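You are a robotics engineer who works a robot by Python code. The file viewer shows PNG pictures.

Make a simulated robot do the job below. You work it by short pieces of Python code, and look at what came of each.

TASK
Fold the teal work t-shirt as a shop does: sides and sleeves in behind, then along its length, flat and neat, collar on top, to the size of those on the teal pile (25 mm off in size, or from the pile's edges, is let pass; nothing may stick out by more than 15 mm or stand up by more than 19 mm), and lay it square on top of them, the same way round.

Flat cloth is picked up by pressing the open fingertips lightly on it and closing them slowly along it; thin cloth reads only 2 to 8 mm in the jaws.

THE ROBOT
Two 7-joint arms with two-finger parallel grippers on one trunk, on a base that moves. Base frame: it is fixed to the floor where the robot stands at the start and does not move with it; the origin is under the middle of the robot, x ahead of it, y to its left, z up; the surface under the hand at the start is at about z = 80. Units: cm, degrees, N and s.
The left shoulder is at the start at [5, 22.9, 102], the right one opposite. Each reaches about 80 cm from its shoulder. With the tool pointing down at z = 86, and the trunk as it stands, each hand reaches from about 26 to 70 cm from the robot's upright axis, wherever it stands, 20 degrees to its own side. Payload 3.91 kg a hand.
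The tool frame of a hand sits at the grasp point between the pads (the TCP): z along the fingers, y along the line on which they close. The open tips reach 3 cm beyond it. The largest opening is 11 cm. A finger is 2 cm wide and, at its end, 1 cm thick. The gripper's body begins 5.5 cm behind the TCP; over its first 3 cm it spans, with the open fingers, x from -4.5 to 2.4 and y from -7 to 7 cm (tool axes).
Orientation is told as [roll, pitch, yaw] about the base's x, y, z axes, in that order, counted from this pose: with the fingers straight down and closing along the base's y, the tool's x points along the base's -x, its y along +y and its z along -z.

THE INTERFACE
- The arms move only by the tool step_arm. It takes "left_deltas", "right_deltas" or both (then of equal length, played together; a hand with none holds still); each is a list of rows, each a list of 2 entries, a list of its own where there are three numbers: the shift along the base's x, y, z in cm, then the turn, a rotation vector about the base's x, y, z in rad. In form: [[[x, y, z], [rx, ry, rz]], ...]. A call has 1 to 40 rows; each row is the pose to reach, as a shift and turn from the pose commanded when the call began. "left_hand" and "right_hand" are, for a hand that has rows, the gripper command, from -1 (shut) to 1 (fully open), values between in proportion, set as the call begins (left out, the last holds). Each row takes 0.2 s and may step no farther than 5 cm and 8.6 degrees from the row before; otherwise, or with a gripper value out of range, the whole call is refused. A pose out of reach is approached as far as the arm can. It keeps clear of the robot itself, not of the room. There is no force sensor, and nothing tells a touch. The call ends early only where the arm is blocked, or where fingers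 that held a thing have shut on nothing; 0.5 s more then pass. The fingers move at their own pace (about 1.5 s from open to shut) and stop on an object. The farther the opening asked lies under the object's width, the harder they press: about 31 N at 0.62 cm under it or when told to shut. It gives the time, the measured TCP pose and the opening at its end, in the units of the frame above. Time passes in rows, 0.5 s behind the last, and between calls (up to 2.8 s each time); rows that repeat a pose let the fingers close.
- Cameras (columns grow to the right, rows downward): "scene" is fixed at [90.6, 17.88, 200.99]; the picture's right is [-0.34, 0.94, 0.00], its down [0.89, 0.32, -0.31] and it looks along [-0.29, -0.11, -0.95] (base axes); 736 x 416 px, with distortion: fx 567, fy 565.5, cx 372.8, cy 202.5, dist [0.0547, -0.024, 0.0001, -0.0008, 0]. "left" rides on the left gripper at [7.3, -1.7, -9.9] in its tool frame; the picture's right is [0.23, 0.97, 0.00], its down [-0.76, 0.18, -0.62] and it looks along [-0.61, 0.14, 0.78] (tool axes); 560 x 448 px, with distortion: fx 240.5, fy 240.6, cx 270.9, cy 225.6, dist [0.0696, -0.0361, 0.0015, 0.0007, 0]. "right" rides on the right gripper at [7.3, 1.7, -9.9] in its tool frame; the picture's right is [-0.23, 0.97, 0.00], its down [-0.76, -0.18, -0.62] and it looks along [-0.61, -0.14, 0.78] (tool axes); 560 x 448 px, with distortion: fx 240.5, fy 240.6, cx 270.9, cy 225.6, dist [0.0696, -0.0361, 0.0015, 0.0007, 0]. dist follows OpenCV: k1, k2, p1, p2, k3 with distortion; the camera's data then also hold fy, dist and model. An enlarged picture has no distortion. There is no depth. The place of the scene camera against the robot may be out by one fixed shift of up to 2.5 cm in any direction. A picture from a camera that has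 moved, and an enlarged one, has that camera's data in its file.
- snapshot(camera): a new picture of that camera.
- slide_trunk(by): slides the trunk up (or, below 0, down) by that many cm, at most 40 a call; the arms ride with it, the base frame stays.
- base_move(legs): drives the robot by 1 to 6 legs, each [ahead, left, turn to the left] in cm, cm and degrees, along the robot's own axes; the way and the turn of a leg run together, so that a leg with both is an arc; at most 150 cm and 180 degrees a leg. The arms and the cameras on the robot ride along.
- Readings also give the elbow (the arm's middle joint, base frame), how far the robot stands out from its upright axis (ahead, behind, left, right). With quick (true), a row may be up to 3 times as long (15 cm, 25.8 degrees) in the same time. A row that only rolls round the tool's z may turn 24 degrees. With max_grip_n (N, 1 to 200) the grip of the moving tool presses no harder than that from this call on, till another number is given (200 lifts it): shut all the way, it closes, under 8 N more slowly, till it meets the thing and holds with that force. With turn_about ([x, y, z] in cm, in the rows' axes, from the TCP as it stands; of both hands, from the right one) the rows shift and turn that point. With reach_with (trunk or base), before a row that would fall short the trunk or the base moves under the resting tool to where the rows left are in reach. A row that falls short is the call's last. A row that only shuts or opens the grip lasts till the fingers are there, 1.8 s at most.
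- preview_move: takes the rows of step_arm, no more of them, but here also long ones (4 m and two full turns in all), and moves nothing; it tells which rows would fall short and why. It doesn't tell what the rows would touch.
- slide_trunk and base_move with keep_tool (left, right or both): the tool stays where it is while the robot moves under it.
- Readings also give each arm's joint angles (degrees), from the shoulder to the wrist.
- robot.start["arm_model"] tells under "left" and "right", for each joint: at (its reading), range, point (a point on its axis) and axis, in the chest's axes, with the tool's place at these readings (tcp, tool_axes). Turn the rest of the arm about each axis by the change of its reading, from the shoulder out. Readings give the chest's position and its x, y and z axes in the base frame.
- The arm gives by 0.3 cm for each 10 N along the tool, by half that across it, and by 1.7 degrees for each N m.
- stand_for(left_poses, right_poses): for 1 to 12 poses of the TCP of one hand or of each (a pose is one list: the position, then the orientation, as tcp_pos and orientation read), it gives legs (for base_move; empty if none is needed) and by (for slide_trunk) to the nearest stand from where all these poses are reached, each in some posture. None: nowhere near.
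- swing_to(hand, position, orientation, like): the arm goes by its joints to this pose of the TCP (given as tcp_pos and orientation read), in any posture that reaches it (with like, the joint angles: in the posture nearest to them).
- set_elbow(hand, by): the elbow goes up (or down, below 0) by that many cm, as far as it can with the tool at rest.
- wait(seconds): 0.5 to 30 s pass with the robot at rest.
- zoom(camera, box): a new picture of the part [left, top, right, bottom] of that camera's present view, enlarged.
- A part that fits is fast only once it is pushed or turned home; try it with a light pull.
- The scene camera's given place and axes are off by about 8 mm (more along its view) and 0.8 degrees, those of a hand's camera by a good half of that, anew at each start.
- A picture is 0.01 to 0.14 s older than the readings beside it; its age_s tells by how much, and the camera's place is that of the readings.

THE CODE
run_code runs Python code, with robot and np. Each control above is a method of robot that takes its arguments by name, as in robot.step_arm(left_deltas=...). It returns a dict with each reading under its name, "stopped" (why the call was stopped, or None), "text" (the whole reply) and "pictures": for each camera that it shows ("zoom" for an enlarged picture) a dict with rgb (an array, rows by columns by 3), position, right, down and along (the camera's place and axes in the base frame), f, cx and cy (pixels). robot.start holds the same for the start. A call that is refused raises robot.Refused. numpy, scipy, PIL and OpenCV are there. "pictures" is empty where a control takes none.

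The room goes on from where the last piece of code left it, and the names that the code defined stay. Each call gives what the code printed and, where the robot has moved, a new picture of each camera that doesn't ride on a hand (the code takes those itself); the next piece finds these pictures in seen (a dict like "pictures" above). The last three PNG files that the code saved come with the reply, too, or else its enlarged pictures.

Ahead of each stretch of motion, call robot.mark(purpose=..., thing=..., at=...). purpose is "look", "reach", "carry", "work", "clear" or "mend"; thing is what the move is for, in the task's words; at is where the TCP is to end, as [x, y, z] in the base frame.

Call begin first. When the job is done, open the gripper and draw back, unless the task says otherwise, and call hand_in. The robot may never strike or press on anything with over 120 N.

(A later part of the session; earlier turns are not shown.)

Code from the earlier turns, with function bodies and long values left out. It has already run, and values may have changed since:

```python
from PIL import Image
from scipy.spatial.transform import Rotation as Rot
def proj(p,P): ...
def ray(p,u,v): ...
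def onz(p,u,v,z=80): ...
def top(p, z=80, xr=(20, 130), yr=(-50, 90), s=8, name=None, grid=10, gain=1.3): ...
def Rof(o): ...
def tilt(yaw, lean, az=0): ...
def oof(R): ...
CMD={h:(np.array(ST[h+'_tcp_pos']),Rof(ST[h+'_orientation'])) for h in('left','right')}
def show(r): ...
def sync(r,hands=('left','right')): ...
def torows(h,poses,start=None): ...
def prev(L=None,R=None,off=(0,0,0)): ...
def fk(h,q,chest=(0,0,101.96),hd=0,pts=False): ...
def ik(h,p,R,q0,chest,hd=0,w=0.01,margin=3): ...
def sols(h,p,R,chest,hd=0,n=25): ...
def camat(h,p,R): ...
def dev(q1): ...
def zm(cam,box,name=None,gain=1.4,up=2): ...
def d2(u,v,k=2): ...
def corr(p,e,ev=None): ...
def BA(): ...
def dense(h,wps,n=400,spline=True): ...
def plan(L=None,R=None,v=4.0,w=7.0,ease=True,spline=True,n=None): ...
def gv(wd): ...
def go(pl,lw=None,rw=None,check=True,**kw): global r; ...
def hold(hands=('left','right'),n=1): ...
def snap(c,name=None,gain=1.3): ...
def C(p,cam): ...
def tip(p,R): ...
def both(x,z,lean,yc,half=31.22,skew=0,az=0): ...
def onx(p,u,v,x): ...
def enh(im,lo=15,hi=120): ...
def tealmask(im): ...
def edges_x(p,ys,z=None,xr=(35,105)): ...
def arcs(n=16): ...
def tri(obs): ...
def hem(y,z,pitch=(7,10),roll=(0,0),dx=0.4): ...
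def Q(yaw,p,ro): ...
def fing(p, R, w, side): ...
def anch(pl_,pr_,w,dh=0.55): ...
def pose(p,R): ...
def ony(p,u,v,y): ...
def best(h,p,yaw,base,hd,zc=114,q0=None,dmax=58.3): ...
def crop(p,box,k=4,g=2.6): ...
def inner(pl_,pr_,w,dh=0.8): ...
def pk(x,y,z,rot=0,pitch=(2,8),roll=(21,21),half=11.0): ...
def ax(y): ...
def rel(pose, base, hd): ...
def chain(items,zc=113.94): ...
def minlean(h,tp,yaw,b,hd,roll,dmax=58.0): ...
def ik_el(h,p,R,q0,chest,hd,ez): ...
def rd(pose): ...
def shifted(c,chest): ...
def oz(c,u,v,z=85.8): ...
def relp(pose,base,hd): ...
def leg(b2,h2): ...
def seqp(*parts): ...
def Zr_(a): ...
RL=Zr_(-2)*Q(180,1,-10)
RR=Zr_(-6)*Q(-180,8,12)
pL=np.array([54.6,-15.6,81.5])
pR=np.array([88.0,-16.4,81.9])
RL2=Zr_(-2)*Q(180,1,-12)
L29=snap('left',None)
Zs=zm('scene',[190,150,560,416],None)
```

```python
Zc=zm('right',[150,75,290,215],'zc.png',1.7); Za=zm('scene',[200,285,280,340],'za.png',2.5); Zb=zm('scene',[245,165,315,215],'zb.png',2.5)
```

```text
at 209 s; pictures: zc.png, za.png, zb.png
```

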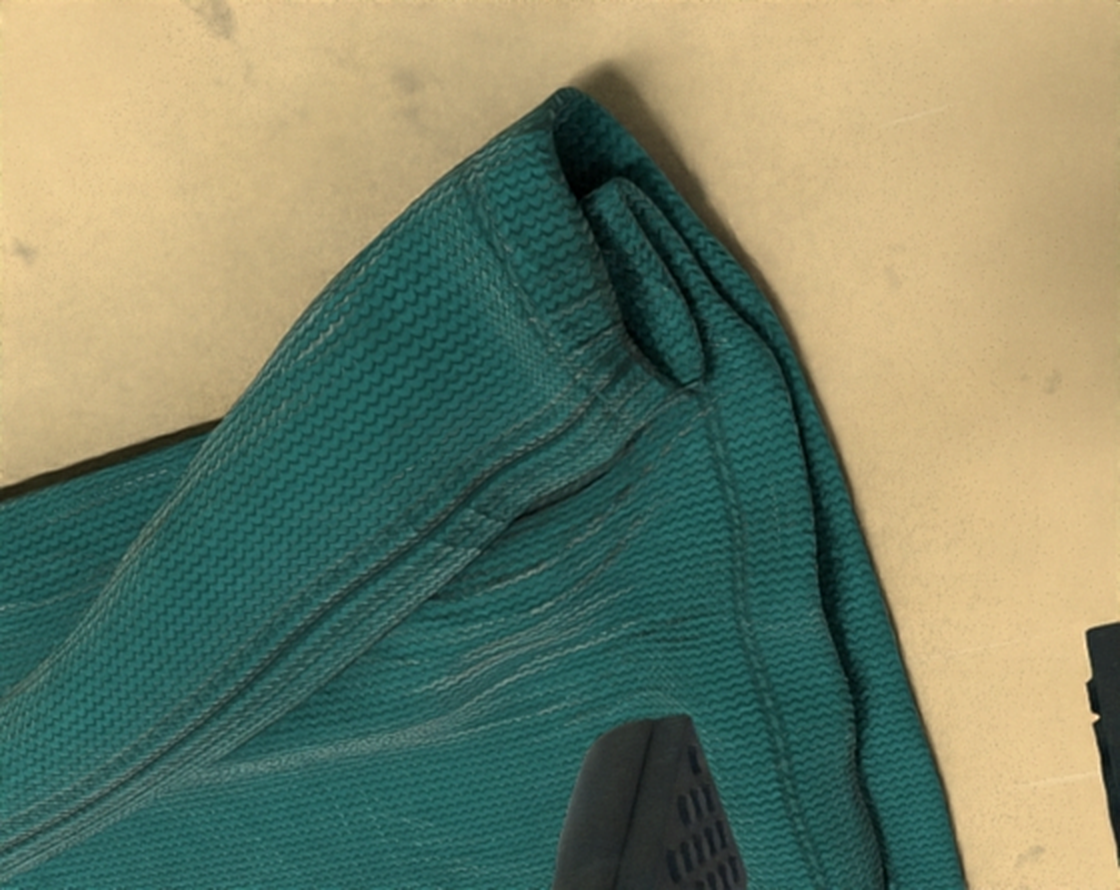

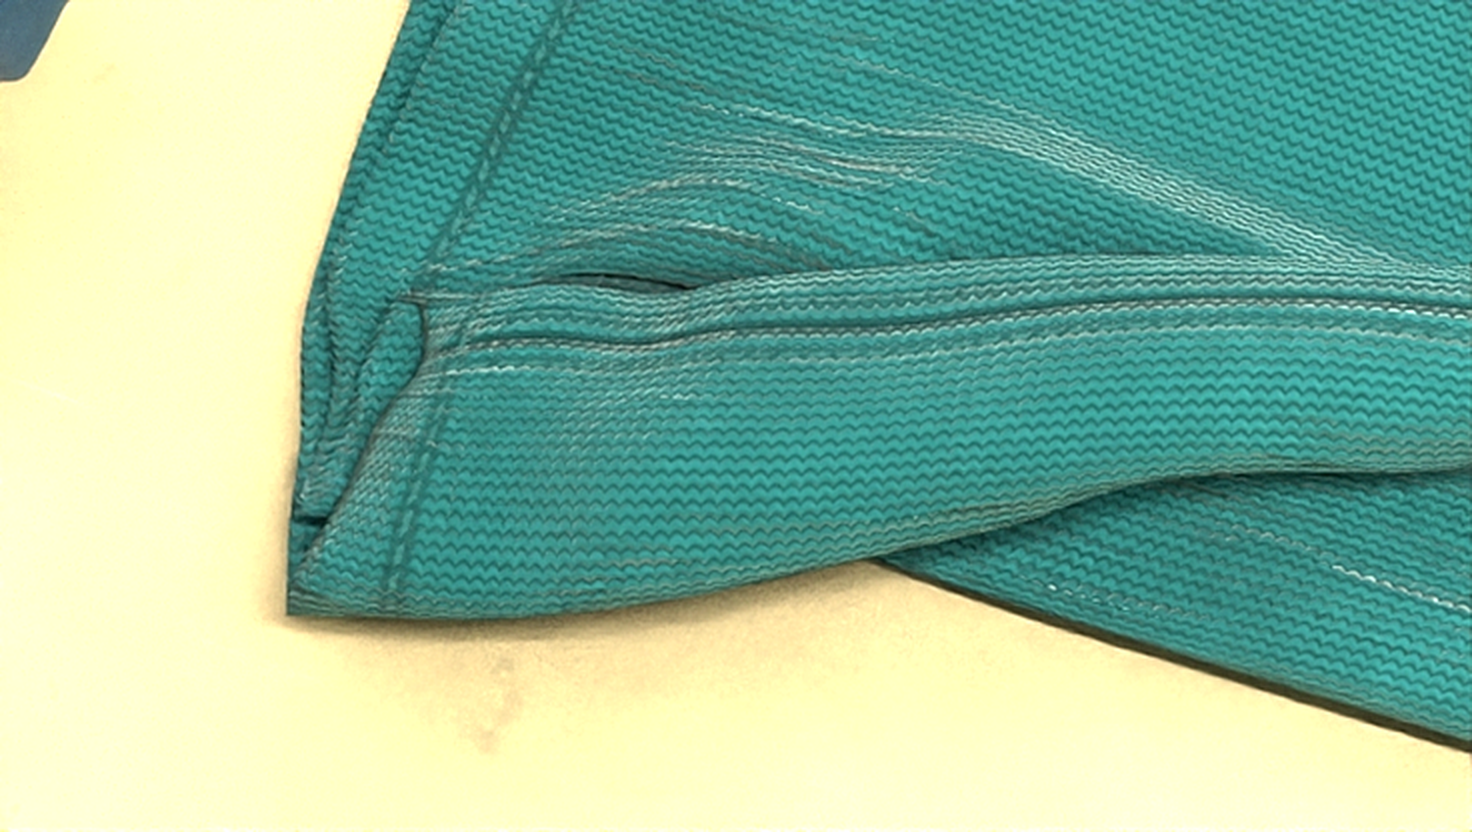

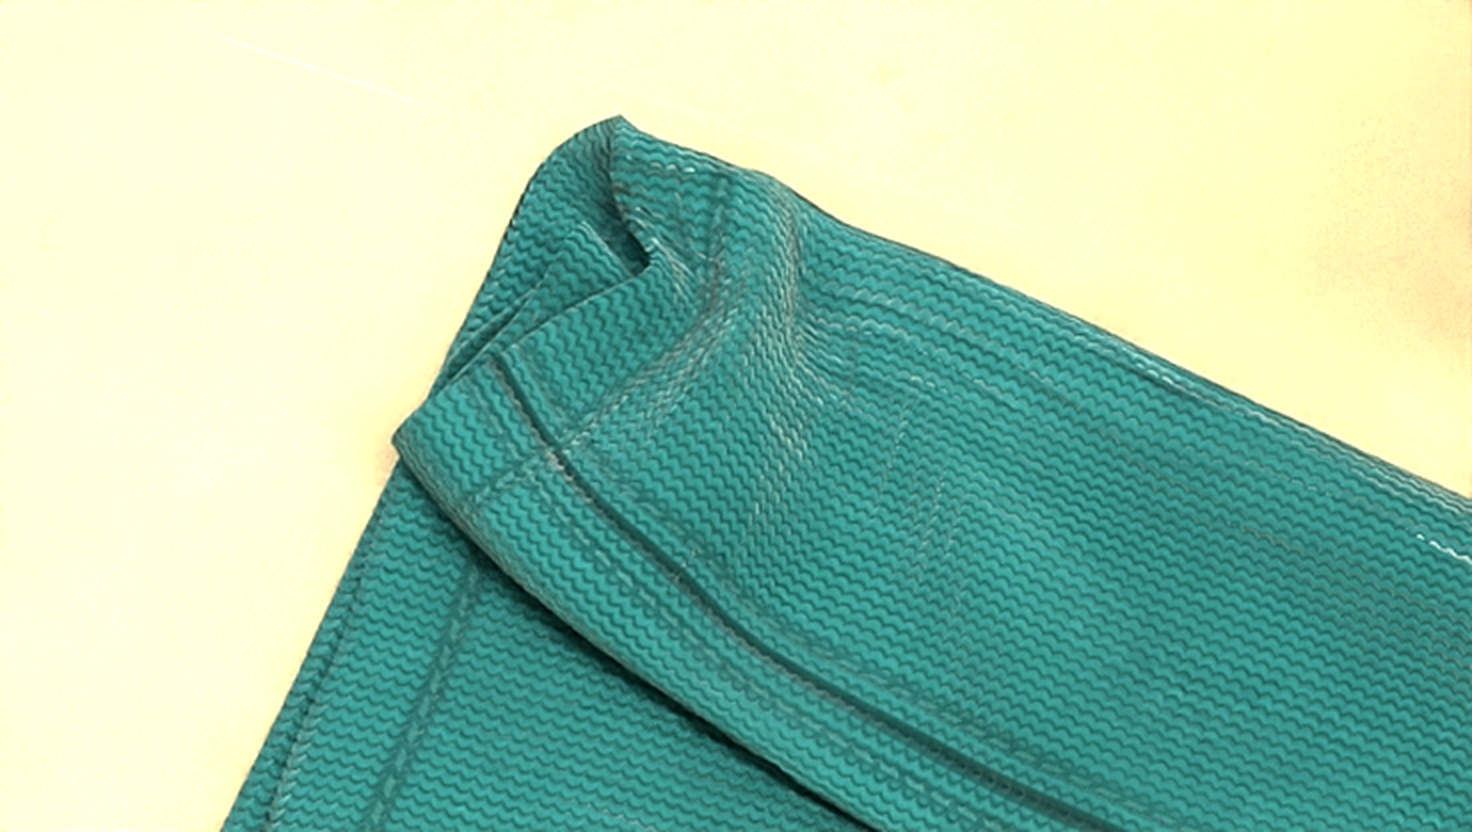

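```python
cc=C(Zc,'right'); cz=C(Za,'scene')
for nm,a_,b_ in(('flap corner',(697,388),(405,297)),('outer corner',(570,90),(288,613)),('seam at edge',(625,345),(428,358)),('seam at stitch',(585,388),(458,348)),('cross',(222,418),(872,561)),('edge dent',(505,520),(690,290)),('inner layer tip',(620,180),(300,517))):
    print(nm,tri([(cc,a_),(cz,b_)]))
Za=zm('scene',[395,255,555,416],'za.png',2.4,up=2.4)
Image.fromarray(np.clip(L29['rgb']*1.6,0,255).astype(np.uint8)).resize((1120,896),Image.LANCZOS).save('l0.png')
```

```text
flap corner (array([ 86.19, -16.73,  81.69]), [0.07, 0.07])
outer corner (array([ 90.67, -16.26,  82.11]), [0.06, 0.06])
seam at edge (array([ 86.98, -15.93,  82.07]), [0.08, 0.08])
seam at stitch (array([ 86.69, -15.37,  82.92]), [0.03, 0.03])
cross (array([87.34, -8.98, 82.4 ]), [0.05, 0.05])
edge dent (array([ 84.78, -12.95,  82.06]), [0.01, 0.01])
inner layer tip (array([ 89.41, -16.64,  82.23]), [0.08, 0.08])
at 209 s; pictures: za.png, l0.png
```

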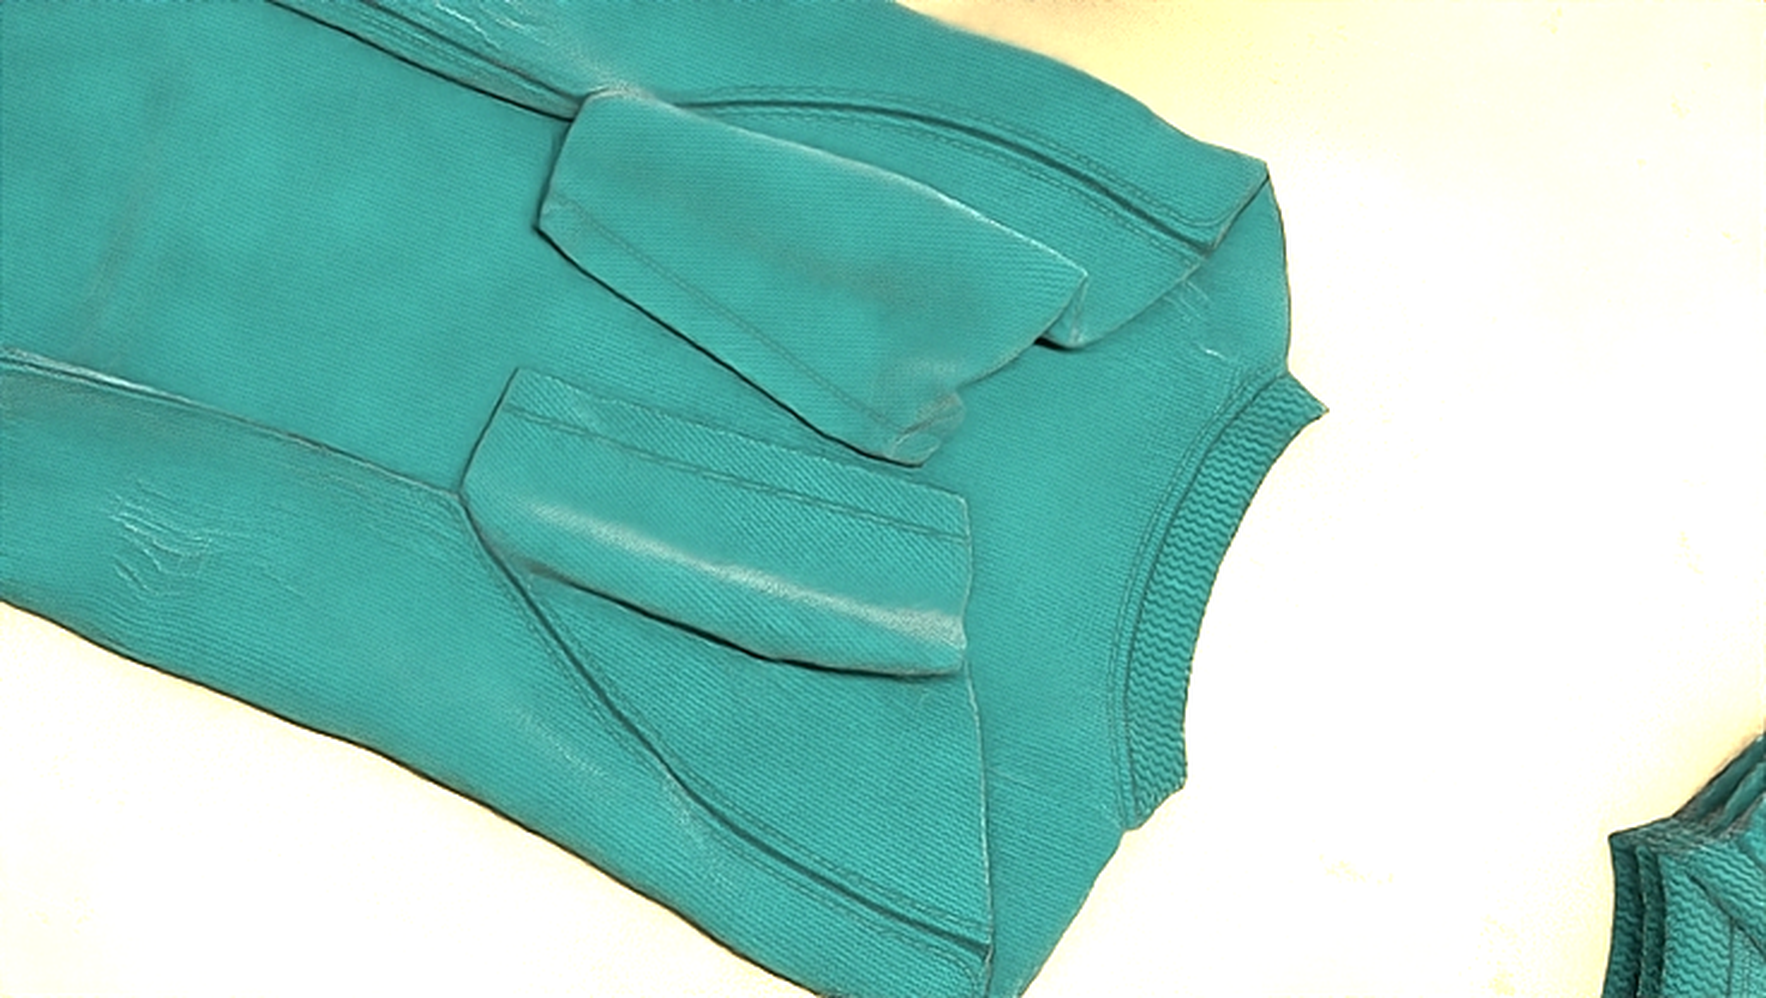

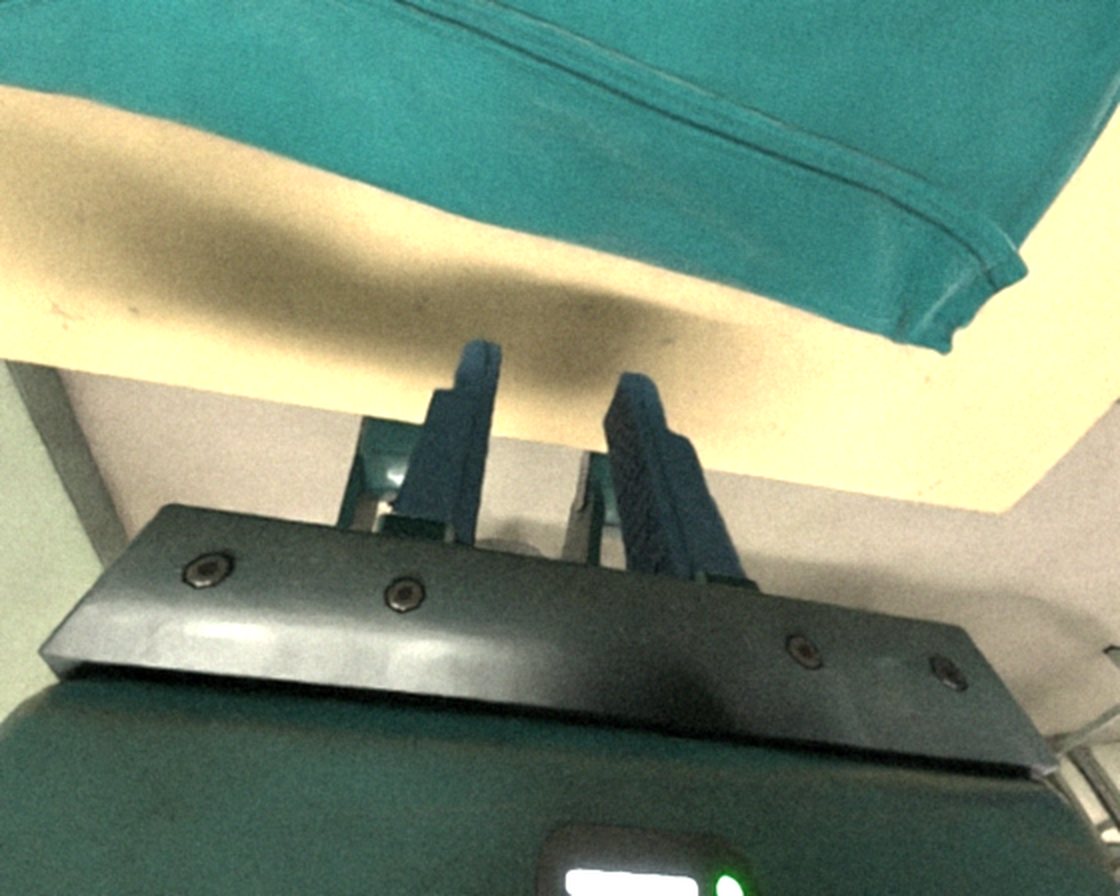

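```python
def pz(a,az,w,dh,yaw,side=0.0):
    # anchor fingertip at a, the other one towards azimuth az, dh higher; side: lean along the finger's width (towards az+90)
    R=Rot.from_rotvec(np.array([np.cos(np.radians(az)),np.sin(np.radians(az)),0])*np.radians(side))*tilt(yaw,np.degrees(np.arcsin(np.clip(dh/(w+0.8),-.6,.6))),az)
    u=R.apply([0,1,0]); u=u*np.sign(u@[np.cos(np.radians(az)),np.sin(np.radians(az)),0])
    return tip(np.array(a,float)+(w/2+0.4)*u,R)
hL=pz([67.7,29.2,85],-13,3.5,-0.1,77); hR=pz([88.4,-14.3,87],195,3.5,-0.5,105)
mL=tip([62,18,93],Q(128,1,0)); mR=tip([86,-18.5,91.5],Q(142,7,2))
robot.mark(purpose='mend',thing='sleeves and sides of the teal work t-shirt',at=[float(v) for v in hL[0].round(1)])
go(plan(L=[mL,hL],R=[mR,hR],v=3,w=8))
S30=snap('scene',None); L30=snap('left','l0.png',1.7); R30=snap('right','r0.png',1.5)
```

```text
t 212.8 stopped None base [24.03, 2.76, -0.3] chest [24.17, 2.37, 113.67] out [67.0, 30.0, 54.0, 40.0]
  left [69.82, 28.68, 87.93] [1.4, 0.3, 77.0] w 3.5 elb [49.3, 48.99, 113.91] q [92.2, 53.8, -105.1, 101.6, -90.4, 77.6, -55.2] cmd [69.86 28.7  87.95]
  right [85.98, -15.02, 89.73] [-6.7, 0.0, 105.1] w 3.53 elb [58.2, -31.09, 111.71] q [86.4, 23.2, -93.5, 58.3, -92.6, 77.8, 110.2] cmd [ 86.   -14.94  89.73]
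at 213 s; pictures: scene, l0.png, r0.png
```

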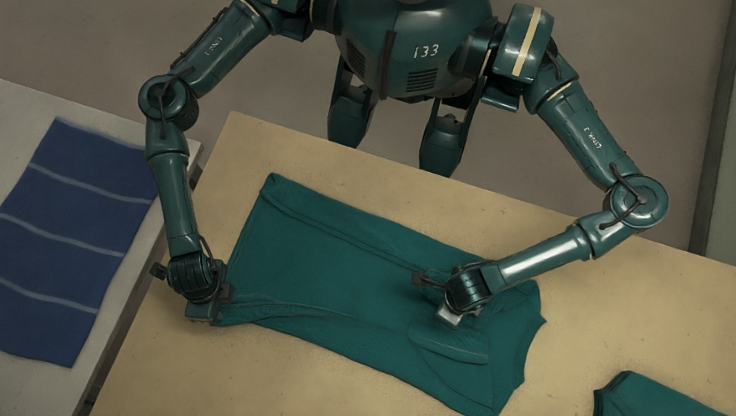

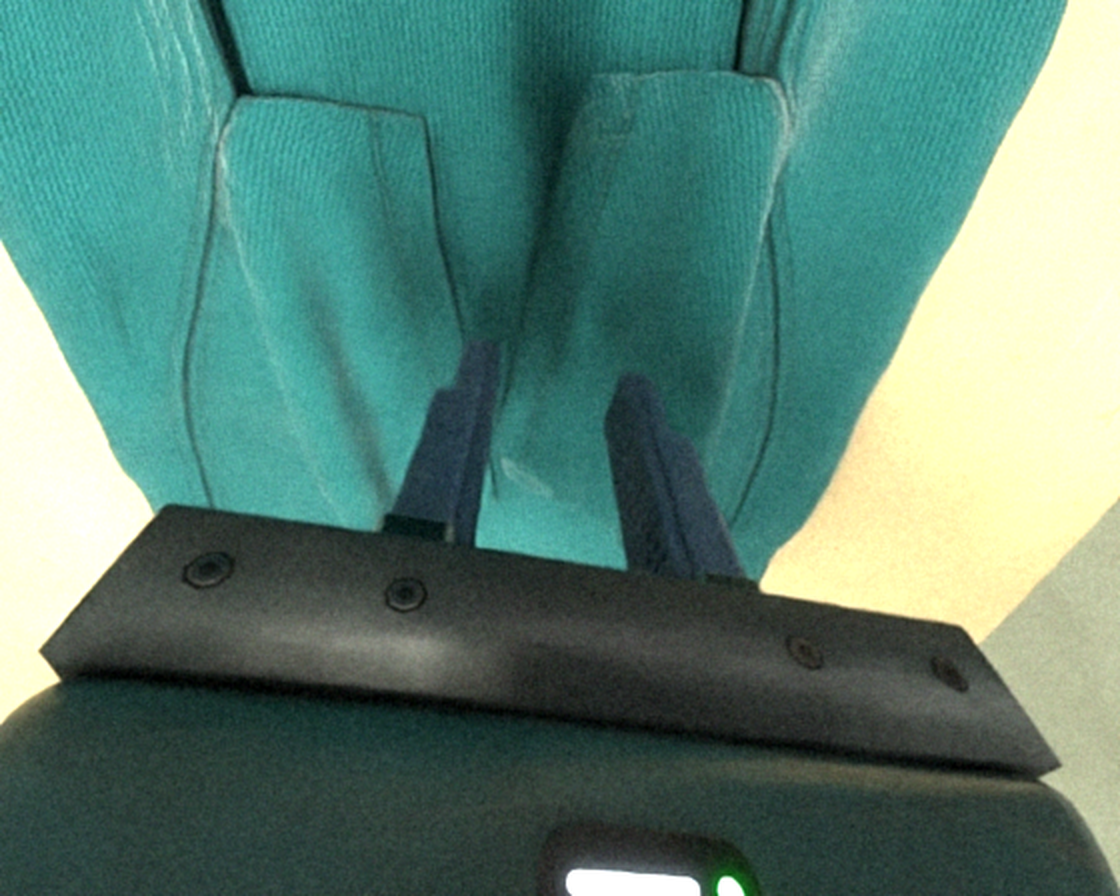

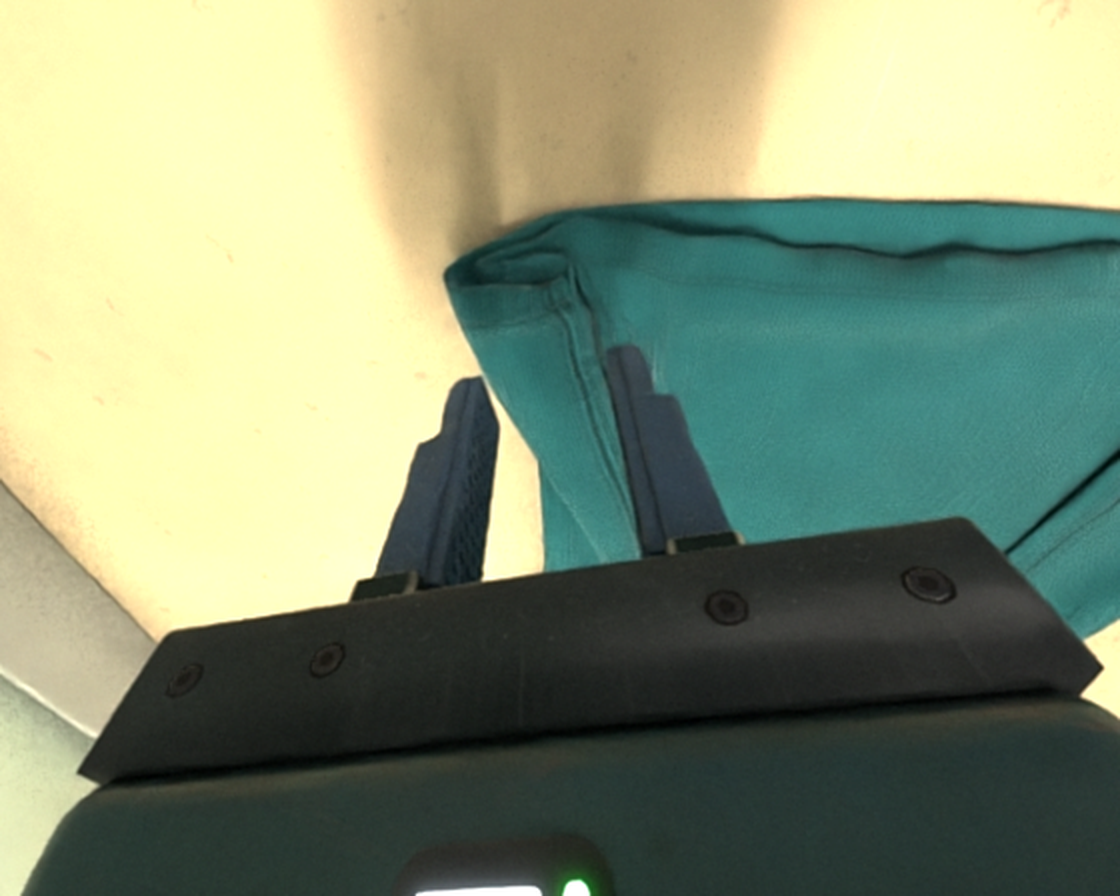

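```python
Zb=zm('left',[190,20,350,260],'zb.png',2.0); Zc=zm('right',[205,90,345,210],'zc.png',1.9)
top(C(L30,'left'),80.8,(54,90),(16,44),30,'t.png',grid=2,gain=2.0);
cl=C(L30,'left'); cz=C(Za,'scene')
def zs(u,v): return (u*2/2.4,v*2/2.4)
print('far cuff low corner',tri([(cl,(425,116)),(cz,zs(517,369))]),'near cuff low corner',tri([(cl,(596,75)),(cz,zs(538,229))]),'far armpit',tri([(cl,(243,96)),(cz,zs(461,494))]))
```

```text
far cuff low corner (array([73.47, 22.74, 80.58]), [0.07, 0.07]) near cuff low corner (array([68.37, 21.88, 78.59]), [0.1, 0.1]) far armpit (array([78.13, 22.3 , 81.38]), [0.08, 0.08])
at 213 s; pictures: zb.png, zc.png, t.png
```

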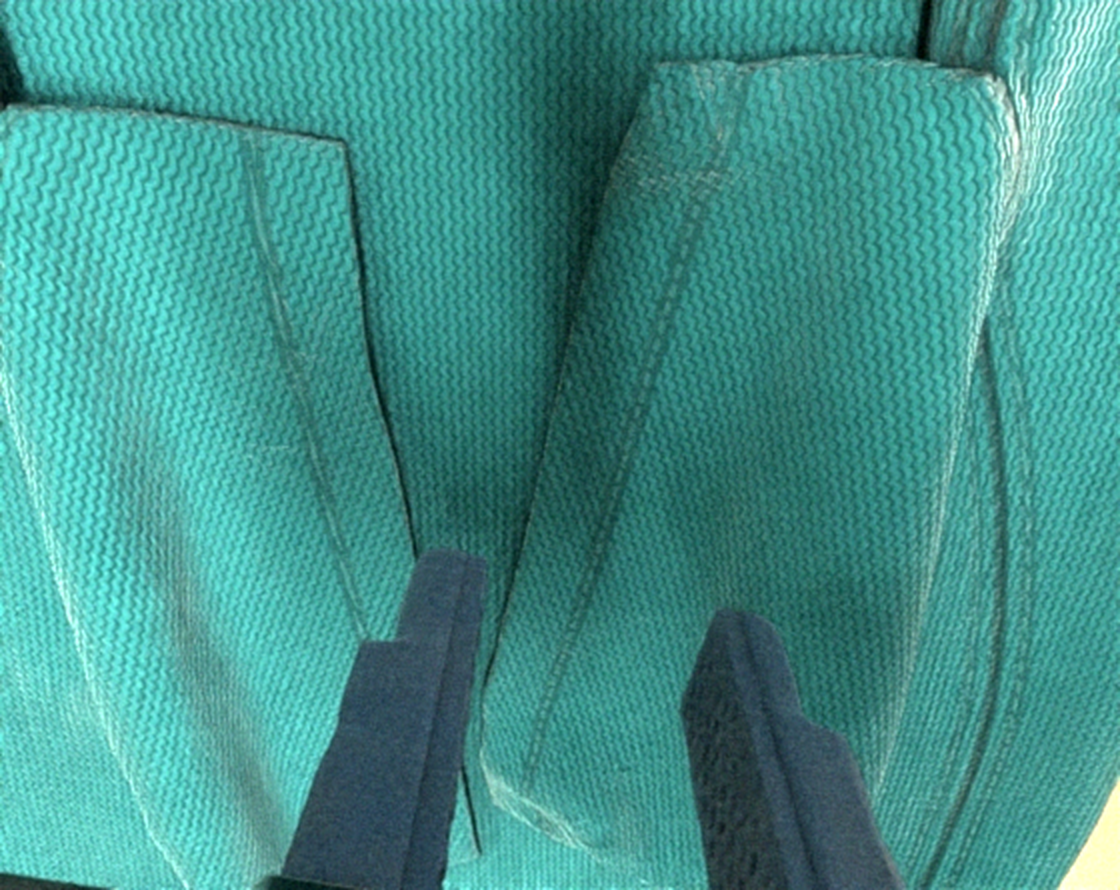

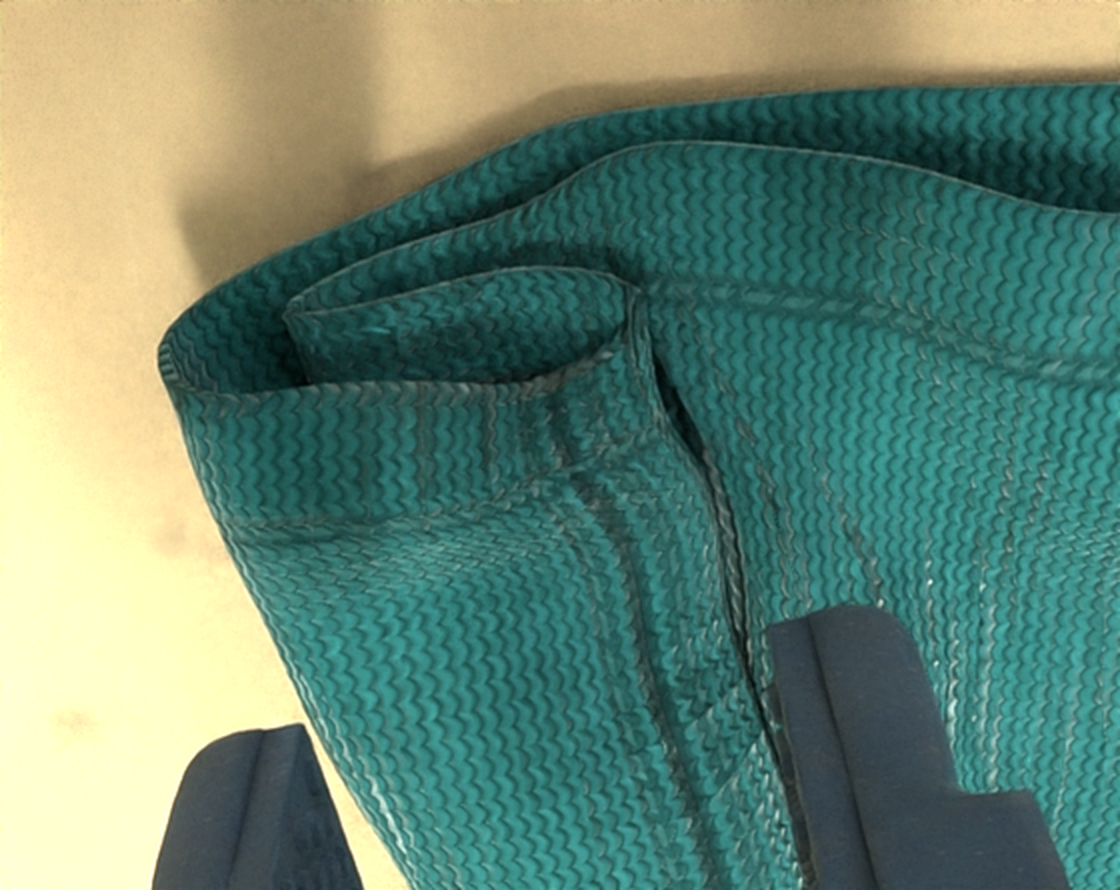

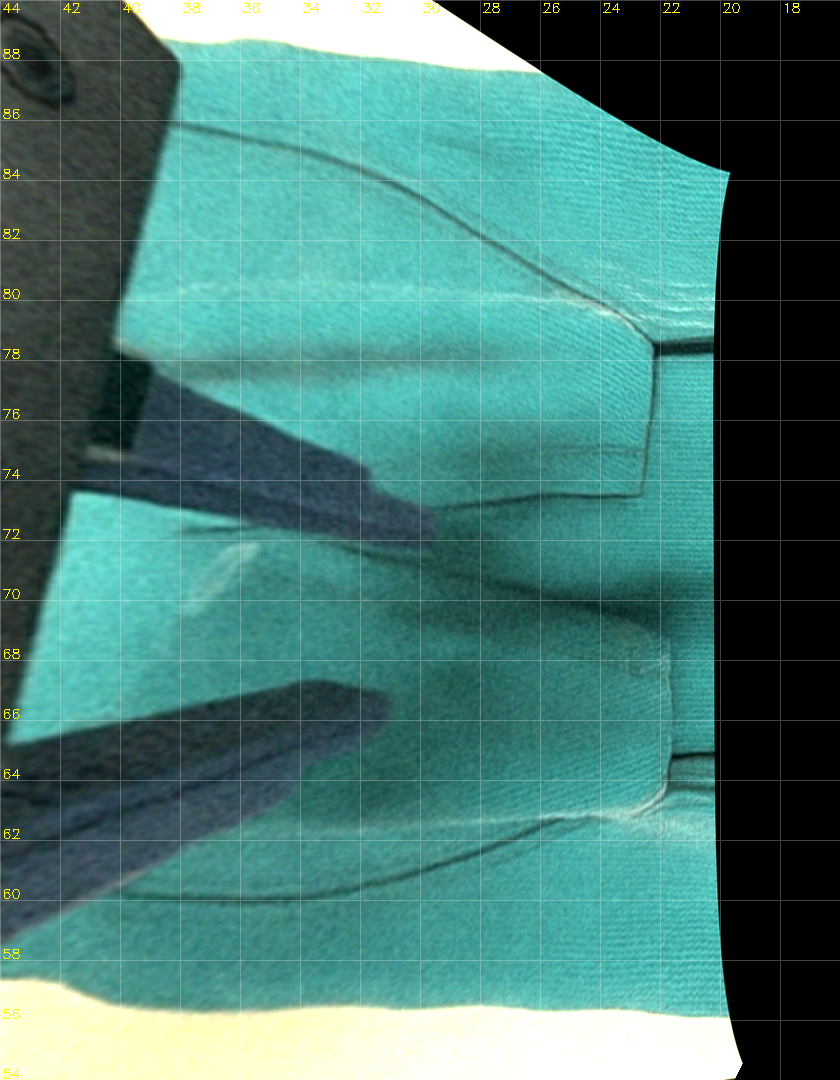

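```python
aL=np.array([67.6,29.0,80.4]); aR=np.array([88.6,-14.2,80.8])
pl=plan(L=[pz(aL+[0,0,1.5],-13,3.5,-0.1,77),pz(aL,-13,3.5,-0.1,77)],R=[pz(aR+[0,0,2.5],200,4.0,-0.15,110),pz(aR,200,4.0,-0.15,110)],v=1.1,w=5)
go(pl,lw=3.5,rw=4.0)
Zb=zm('left',[215,110,345,240],'zb.png',2.6); Zc=zm('right',[205,110,345,240],'zc.png',2.4)
```

```text
t 214.9 stopped None base [24.03, 2.77, -0.3] chest [24.17, 2.38, 113.97] out [68.0, 30.0, 53.0, 36.0]
  left [69.75, 28.46, 83.39] [1.3, 0.2, 77.1] w 3.5 elb [49.99, 48.31, 112.39] q [87.3, 51.8, -107.6, 99.0, -93.9, 71.8, -54.6] cmd [69.76 28.5  83.35]
  right [86.25, -15.1, 83.81] [-2.0, 0.2, 109.9] w 4.03 elb [58.89, -27.59, 108.8] q [80.5, 16.6, -94.6, 45.1, -91.8, 76.5, 98.9] cmd [ 86.26 -15.05  83.72]
at 215 s; pictures: scene, zb.png, zc.png
```

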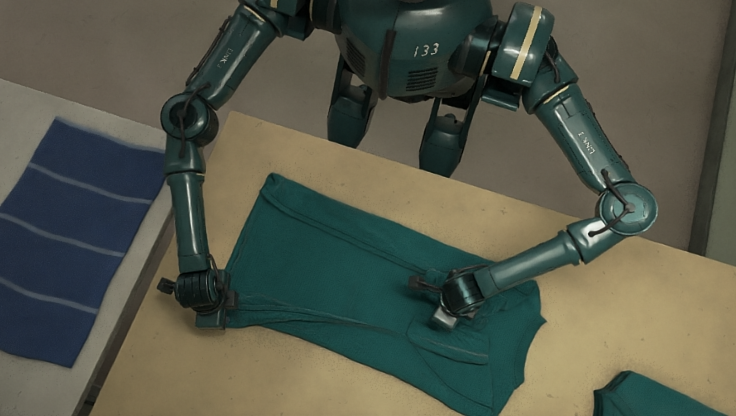

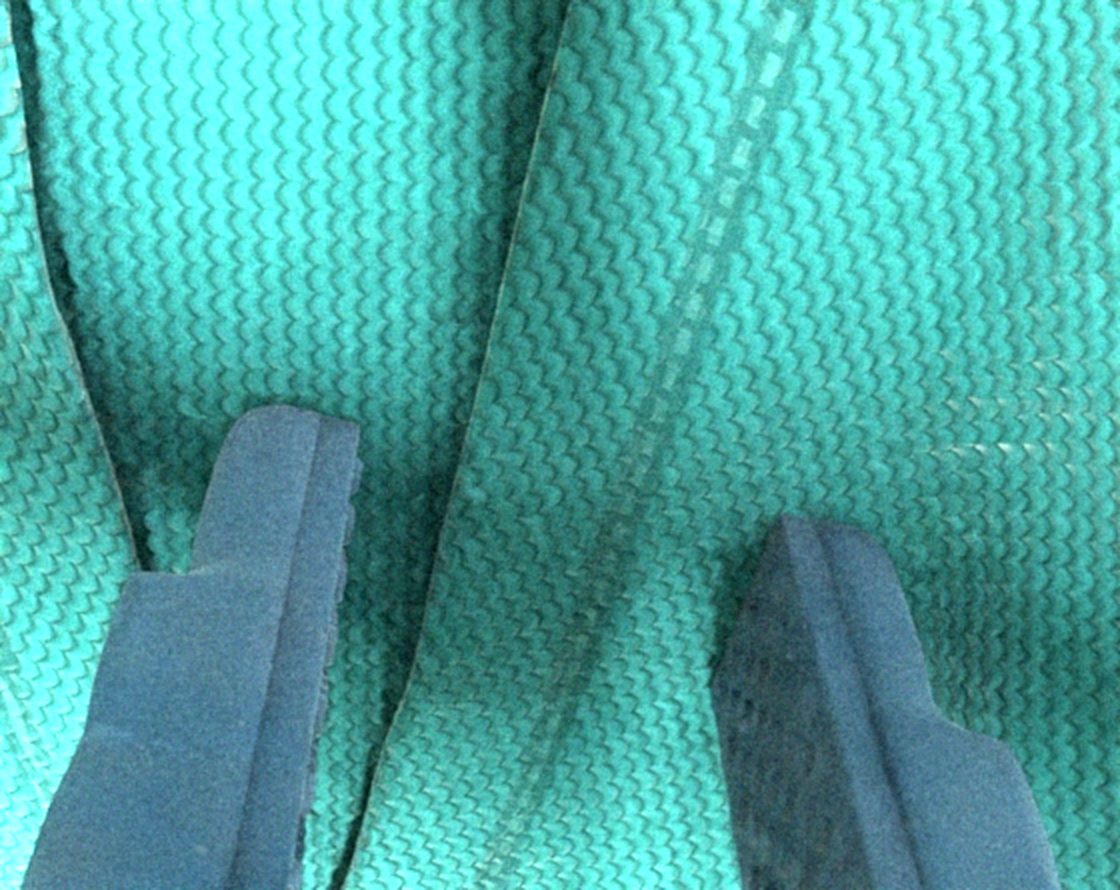

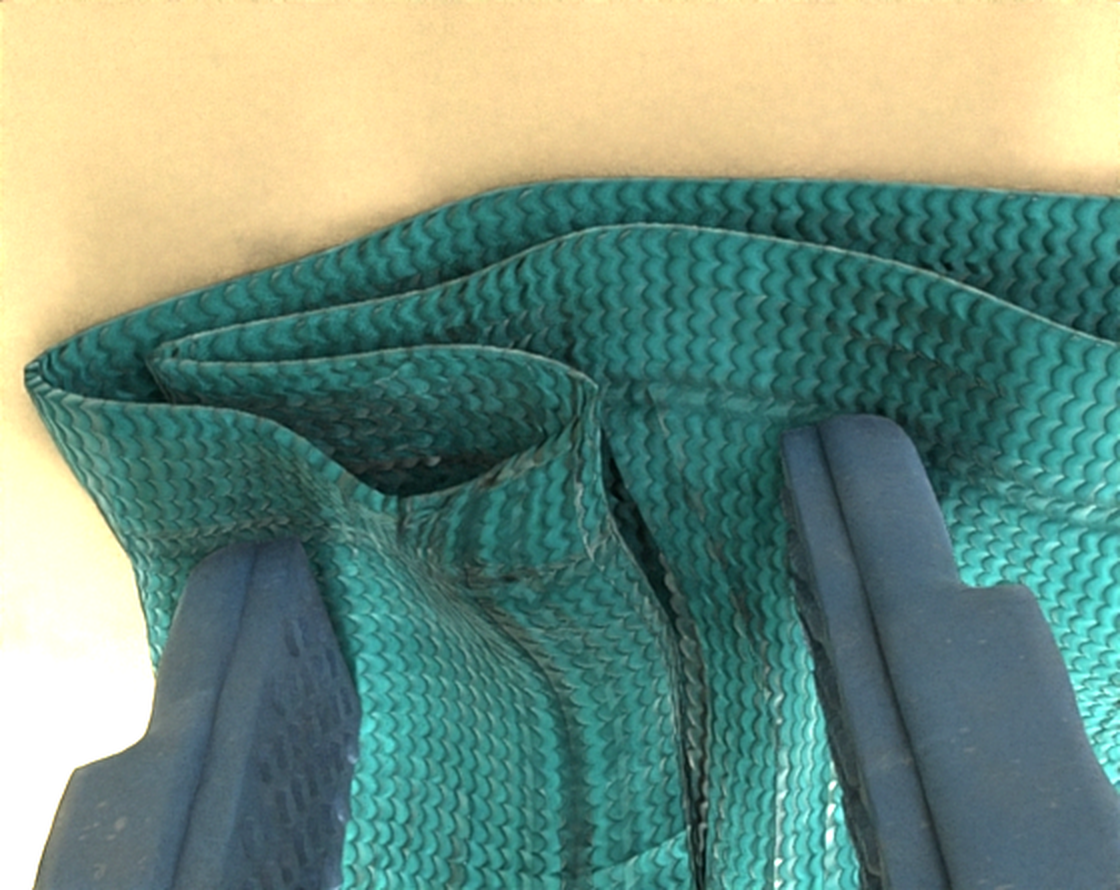

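```python
bR=np.array([85.1,-15.45,80.58]); c_=CMD['right']
p1=pz(aL,-13,2.0,-0.1,77)
go(seqp(dict(L=[p1],R=[(c_[0]+[0,0,1.1],c_[1])],ease=False,n=2),dict(R=[pz(bR+[0,0,1.1],20,3.5,0.6,110)],ease=False,n=2),dict(R=[pz(bR,20,3.5,0.7,110)],ease=False,n=2)),lw=2.0,rw=3.5)
Zb=zm('left',[215,110,345,240],'zb.png',2.6); Zc=zm('right',[205,110,345,240],'zc.png',2.4)
```

```text
t 216.7 stopped None base [24.03, 2.76, -0.3] chest [24.17, 2.38, 113.97] out [68.0, 30.0, 53.0, 39.0]
  left [69.06, 28.59, 83.36] [2.0, 0.0, 77.0] w 1.99 elb [49.8, 48.61, 112.39] q [87.4, 52.5, -107.8, 100.3, -94.1, 72.4, -54.1] cmd [69.07 28.66 83.35]
  right [86.66, -14.9, 83.98] [-9.4, 0.2, 109.8] w 3.53 elb [58.09, -30.41, 108.89] q [80.4, 21.9, -94.5, 54.9, -95.3, 69.2, 104.3] cmd [ 86.63 -14.89  83.89]
at 217 s; pictures: scene, zb.png, zc.png
```

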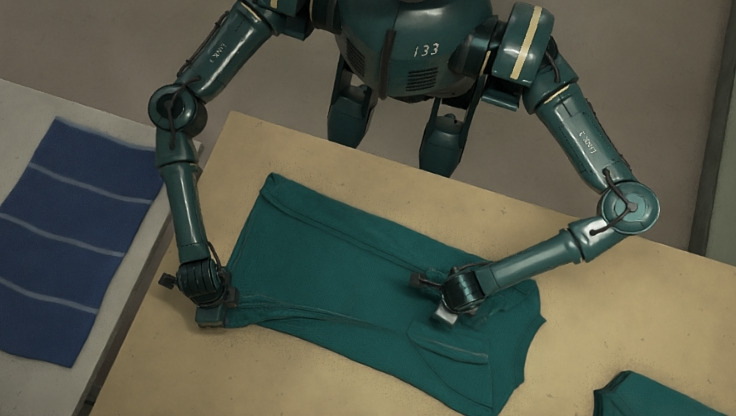

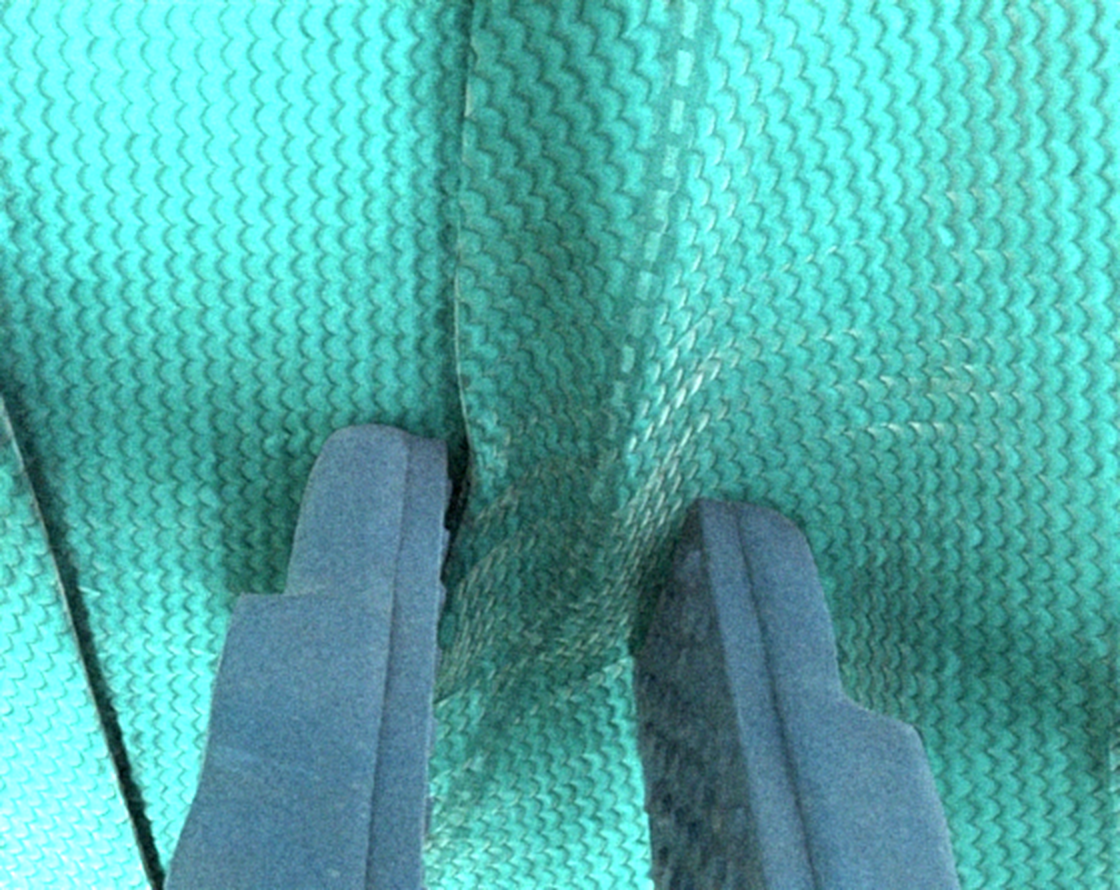

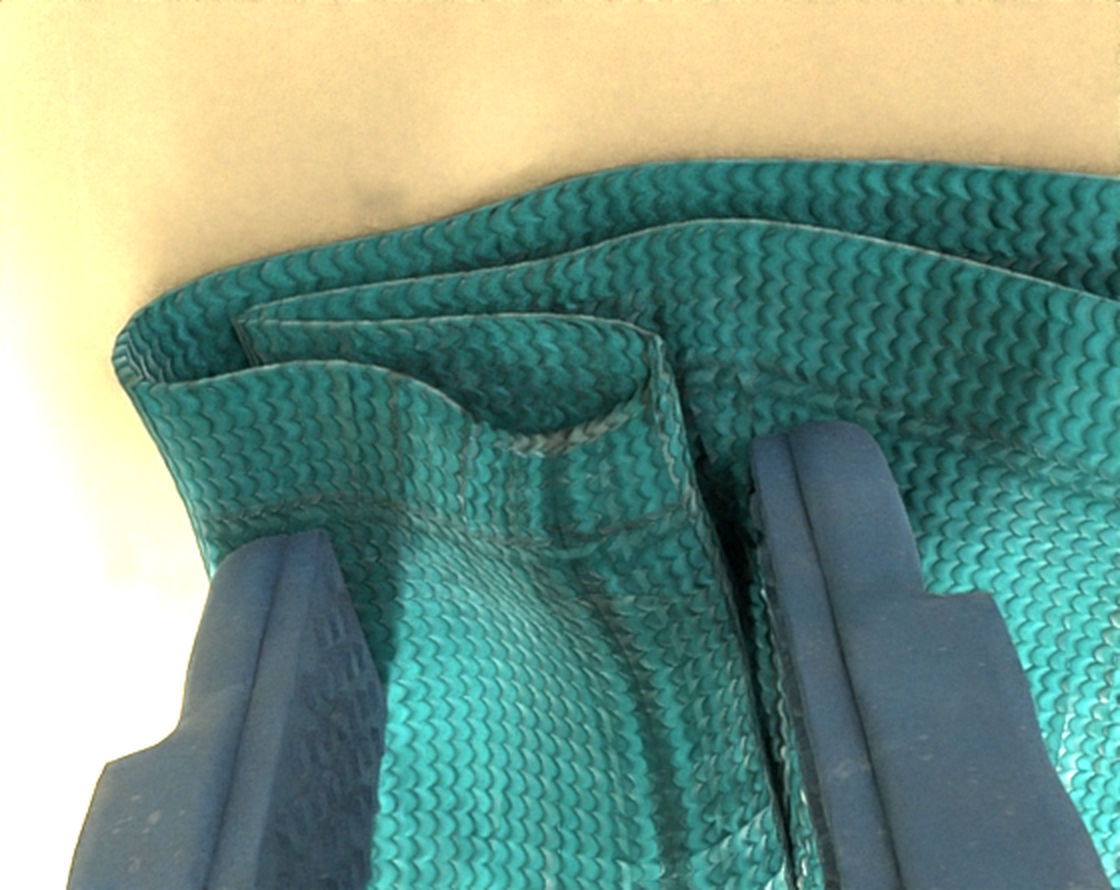

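```python
pl=plan(L=[pz(aL,-13,0.3,-0.03,77)],R=[pz(bR,20,1.9,0.55,110)],ease=False,n=2); go({h:o+o[-1:] for h,o in pl.items()},lw=0,rw=1.9)
pl=plan(R=[pz(bR+[0,0,0.25],20,0.3,0.22,110)],ease=False,n=2); go({h:o+o[-1:] for h,o in pl.items()},rw=0)
def tips(): return {h:(CMD[h][0]+3*CMD[h][1].apply([0,0,-1])).round(2) for h in CMD}
tp=tips(); print(tp)
go(plan(L=[tip(tp['left']+[-1.5,0.3,4],Q(77,0,0))],R=[tip(tp['right']+[-1.5,-0.3,3.5],tilt(105,8,10))],v=1.3,w=4))
L31=snap('left','l0.png',1.7); R31=snap('right','r0.png',1.6)
```

```text
t 218.0 stopped None base [24.03, 2.76, -0.3] chest [24.16, 2.37, 113.97] out [66.0, 30.0, 54.0, 41.0]
  left [68.2, 28.81, 83.46] [1.6, -0.2, 77.1] w 0.32 elb [49.12, 49.09, 112.48] q [87.5, 54.0, -108.0, 102.8, -95.3, 72.3, -52.9] cmd [68.22 28.86 83.38]
  right [85.77, -15.21, 83.87] [-11.8, 0.2, 110.1] w 1.89 elb [57.41, -32.31, 108.91] q [80.2, 25.6, -94.9, 61.7, -97.3, 66.6, 107.5] cmd [ 85.77 -15.21  83.79]
t 218.8 stopped None base [24.03, 2.77, -0.3] chest [24.17, 2.37, 113.97] out [66.0, 30.0, 54.0, 42.0]
  left [68.21, 28.8, 83.45] [1.6, -0.2, 77.0] w 0.32 elb [49.12, 49.09, 112.48] q [87.5, 54.0, -108.0, 102.8, -95.2, 72.3, -52.9] cmd [68.22 28.86 83.38]
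  right [85.07, -15.44, 83.93] [-11.8, 0.2, 110.1] w 0.28 elb [57.09, -33.11, 109.02] q [80.3, 27.2, -95.1, 64.6, -97.8, 66.6, 109.0] cmd [ 85.04 -15.47  83.88]
{'left': array([68.14, 28.88, 80.39]), 'right': array([ 85.61, -15.27,  80.94])}
t 220.4 stopped None base [24.03, 2.76, -0.3] chest [24.2, 2.38, 113.97] out [65.0, 30.0, 55.0, 42.0]
  left [66.67, 29.14, 87.42] [-0.1, -0.1, 77.1] w 0.32 elb [47.1, 50.71, 113.9] q [91.5, 58.9, -106.0, 110.0, -94.5, 76.0, -51.1] cmd [66.64 29.18 87.39]
  right [83.72, -15.69, 87.43] [-8.0, 0.9, 105.2] w 0.28 elb [57.11, -33.6, 110.91] q [84.2, 28.2, -94.8, 68.1, -96.3, 74.3, 115.6] cmd [ 83.7  -15.64  87.41]
at 221 s; pictures: scene, l0.png, r0.png
```

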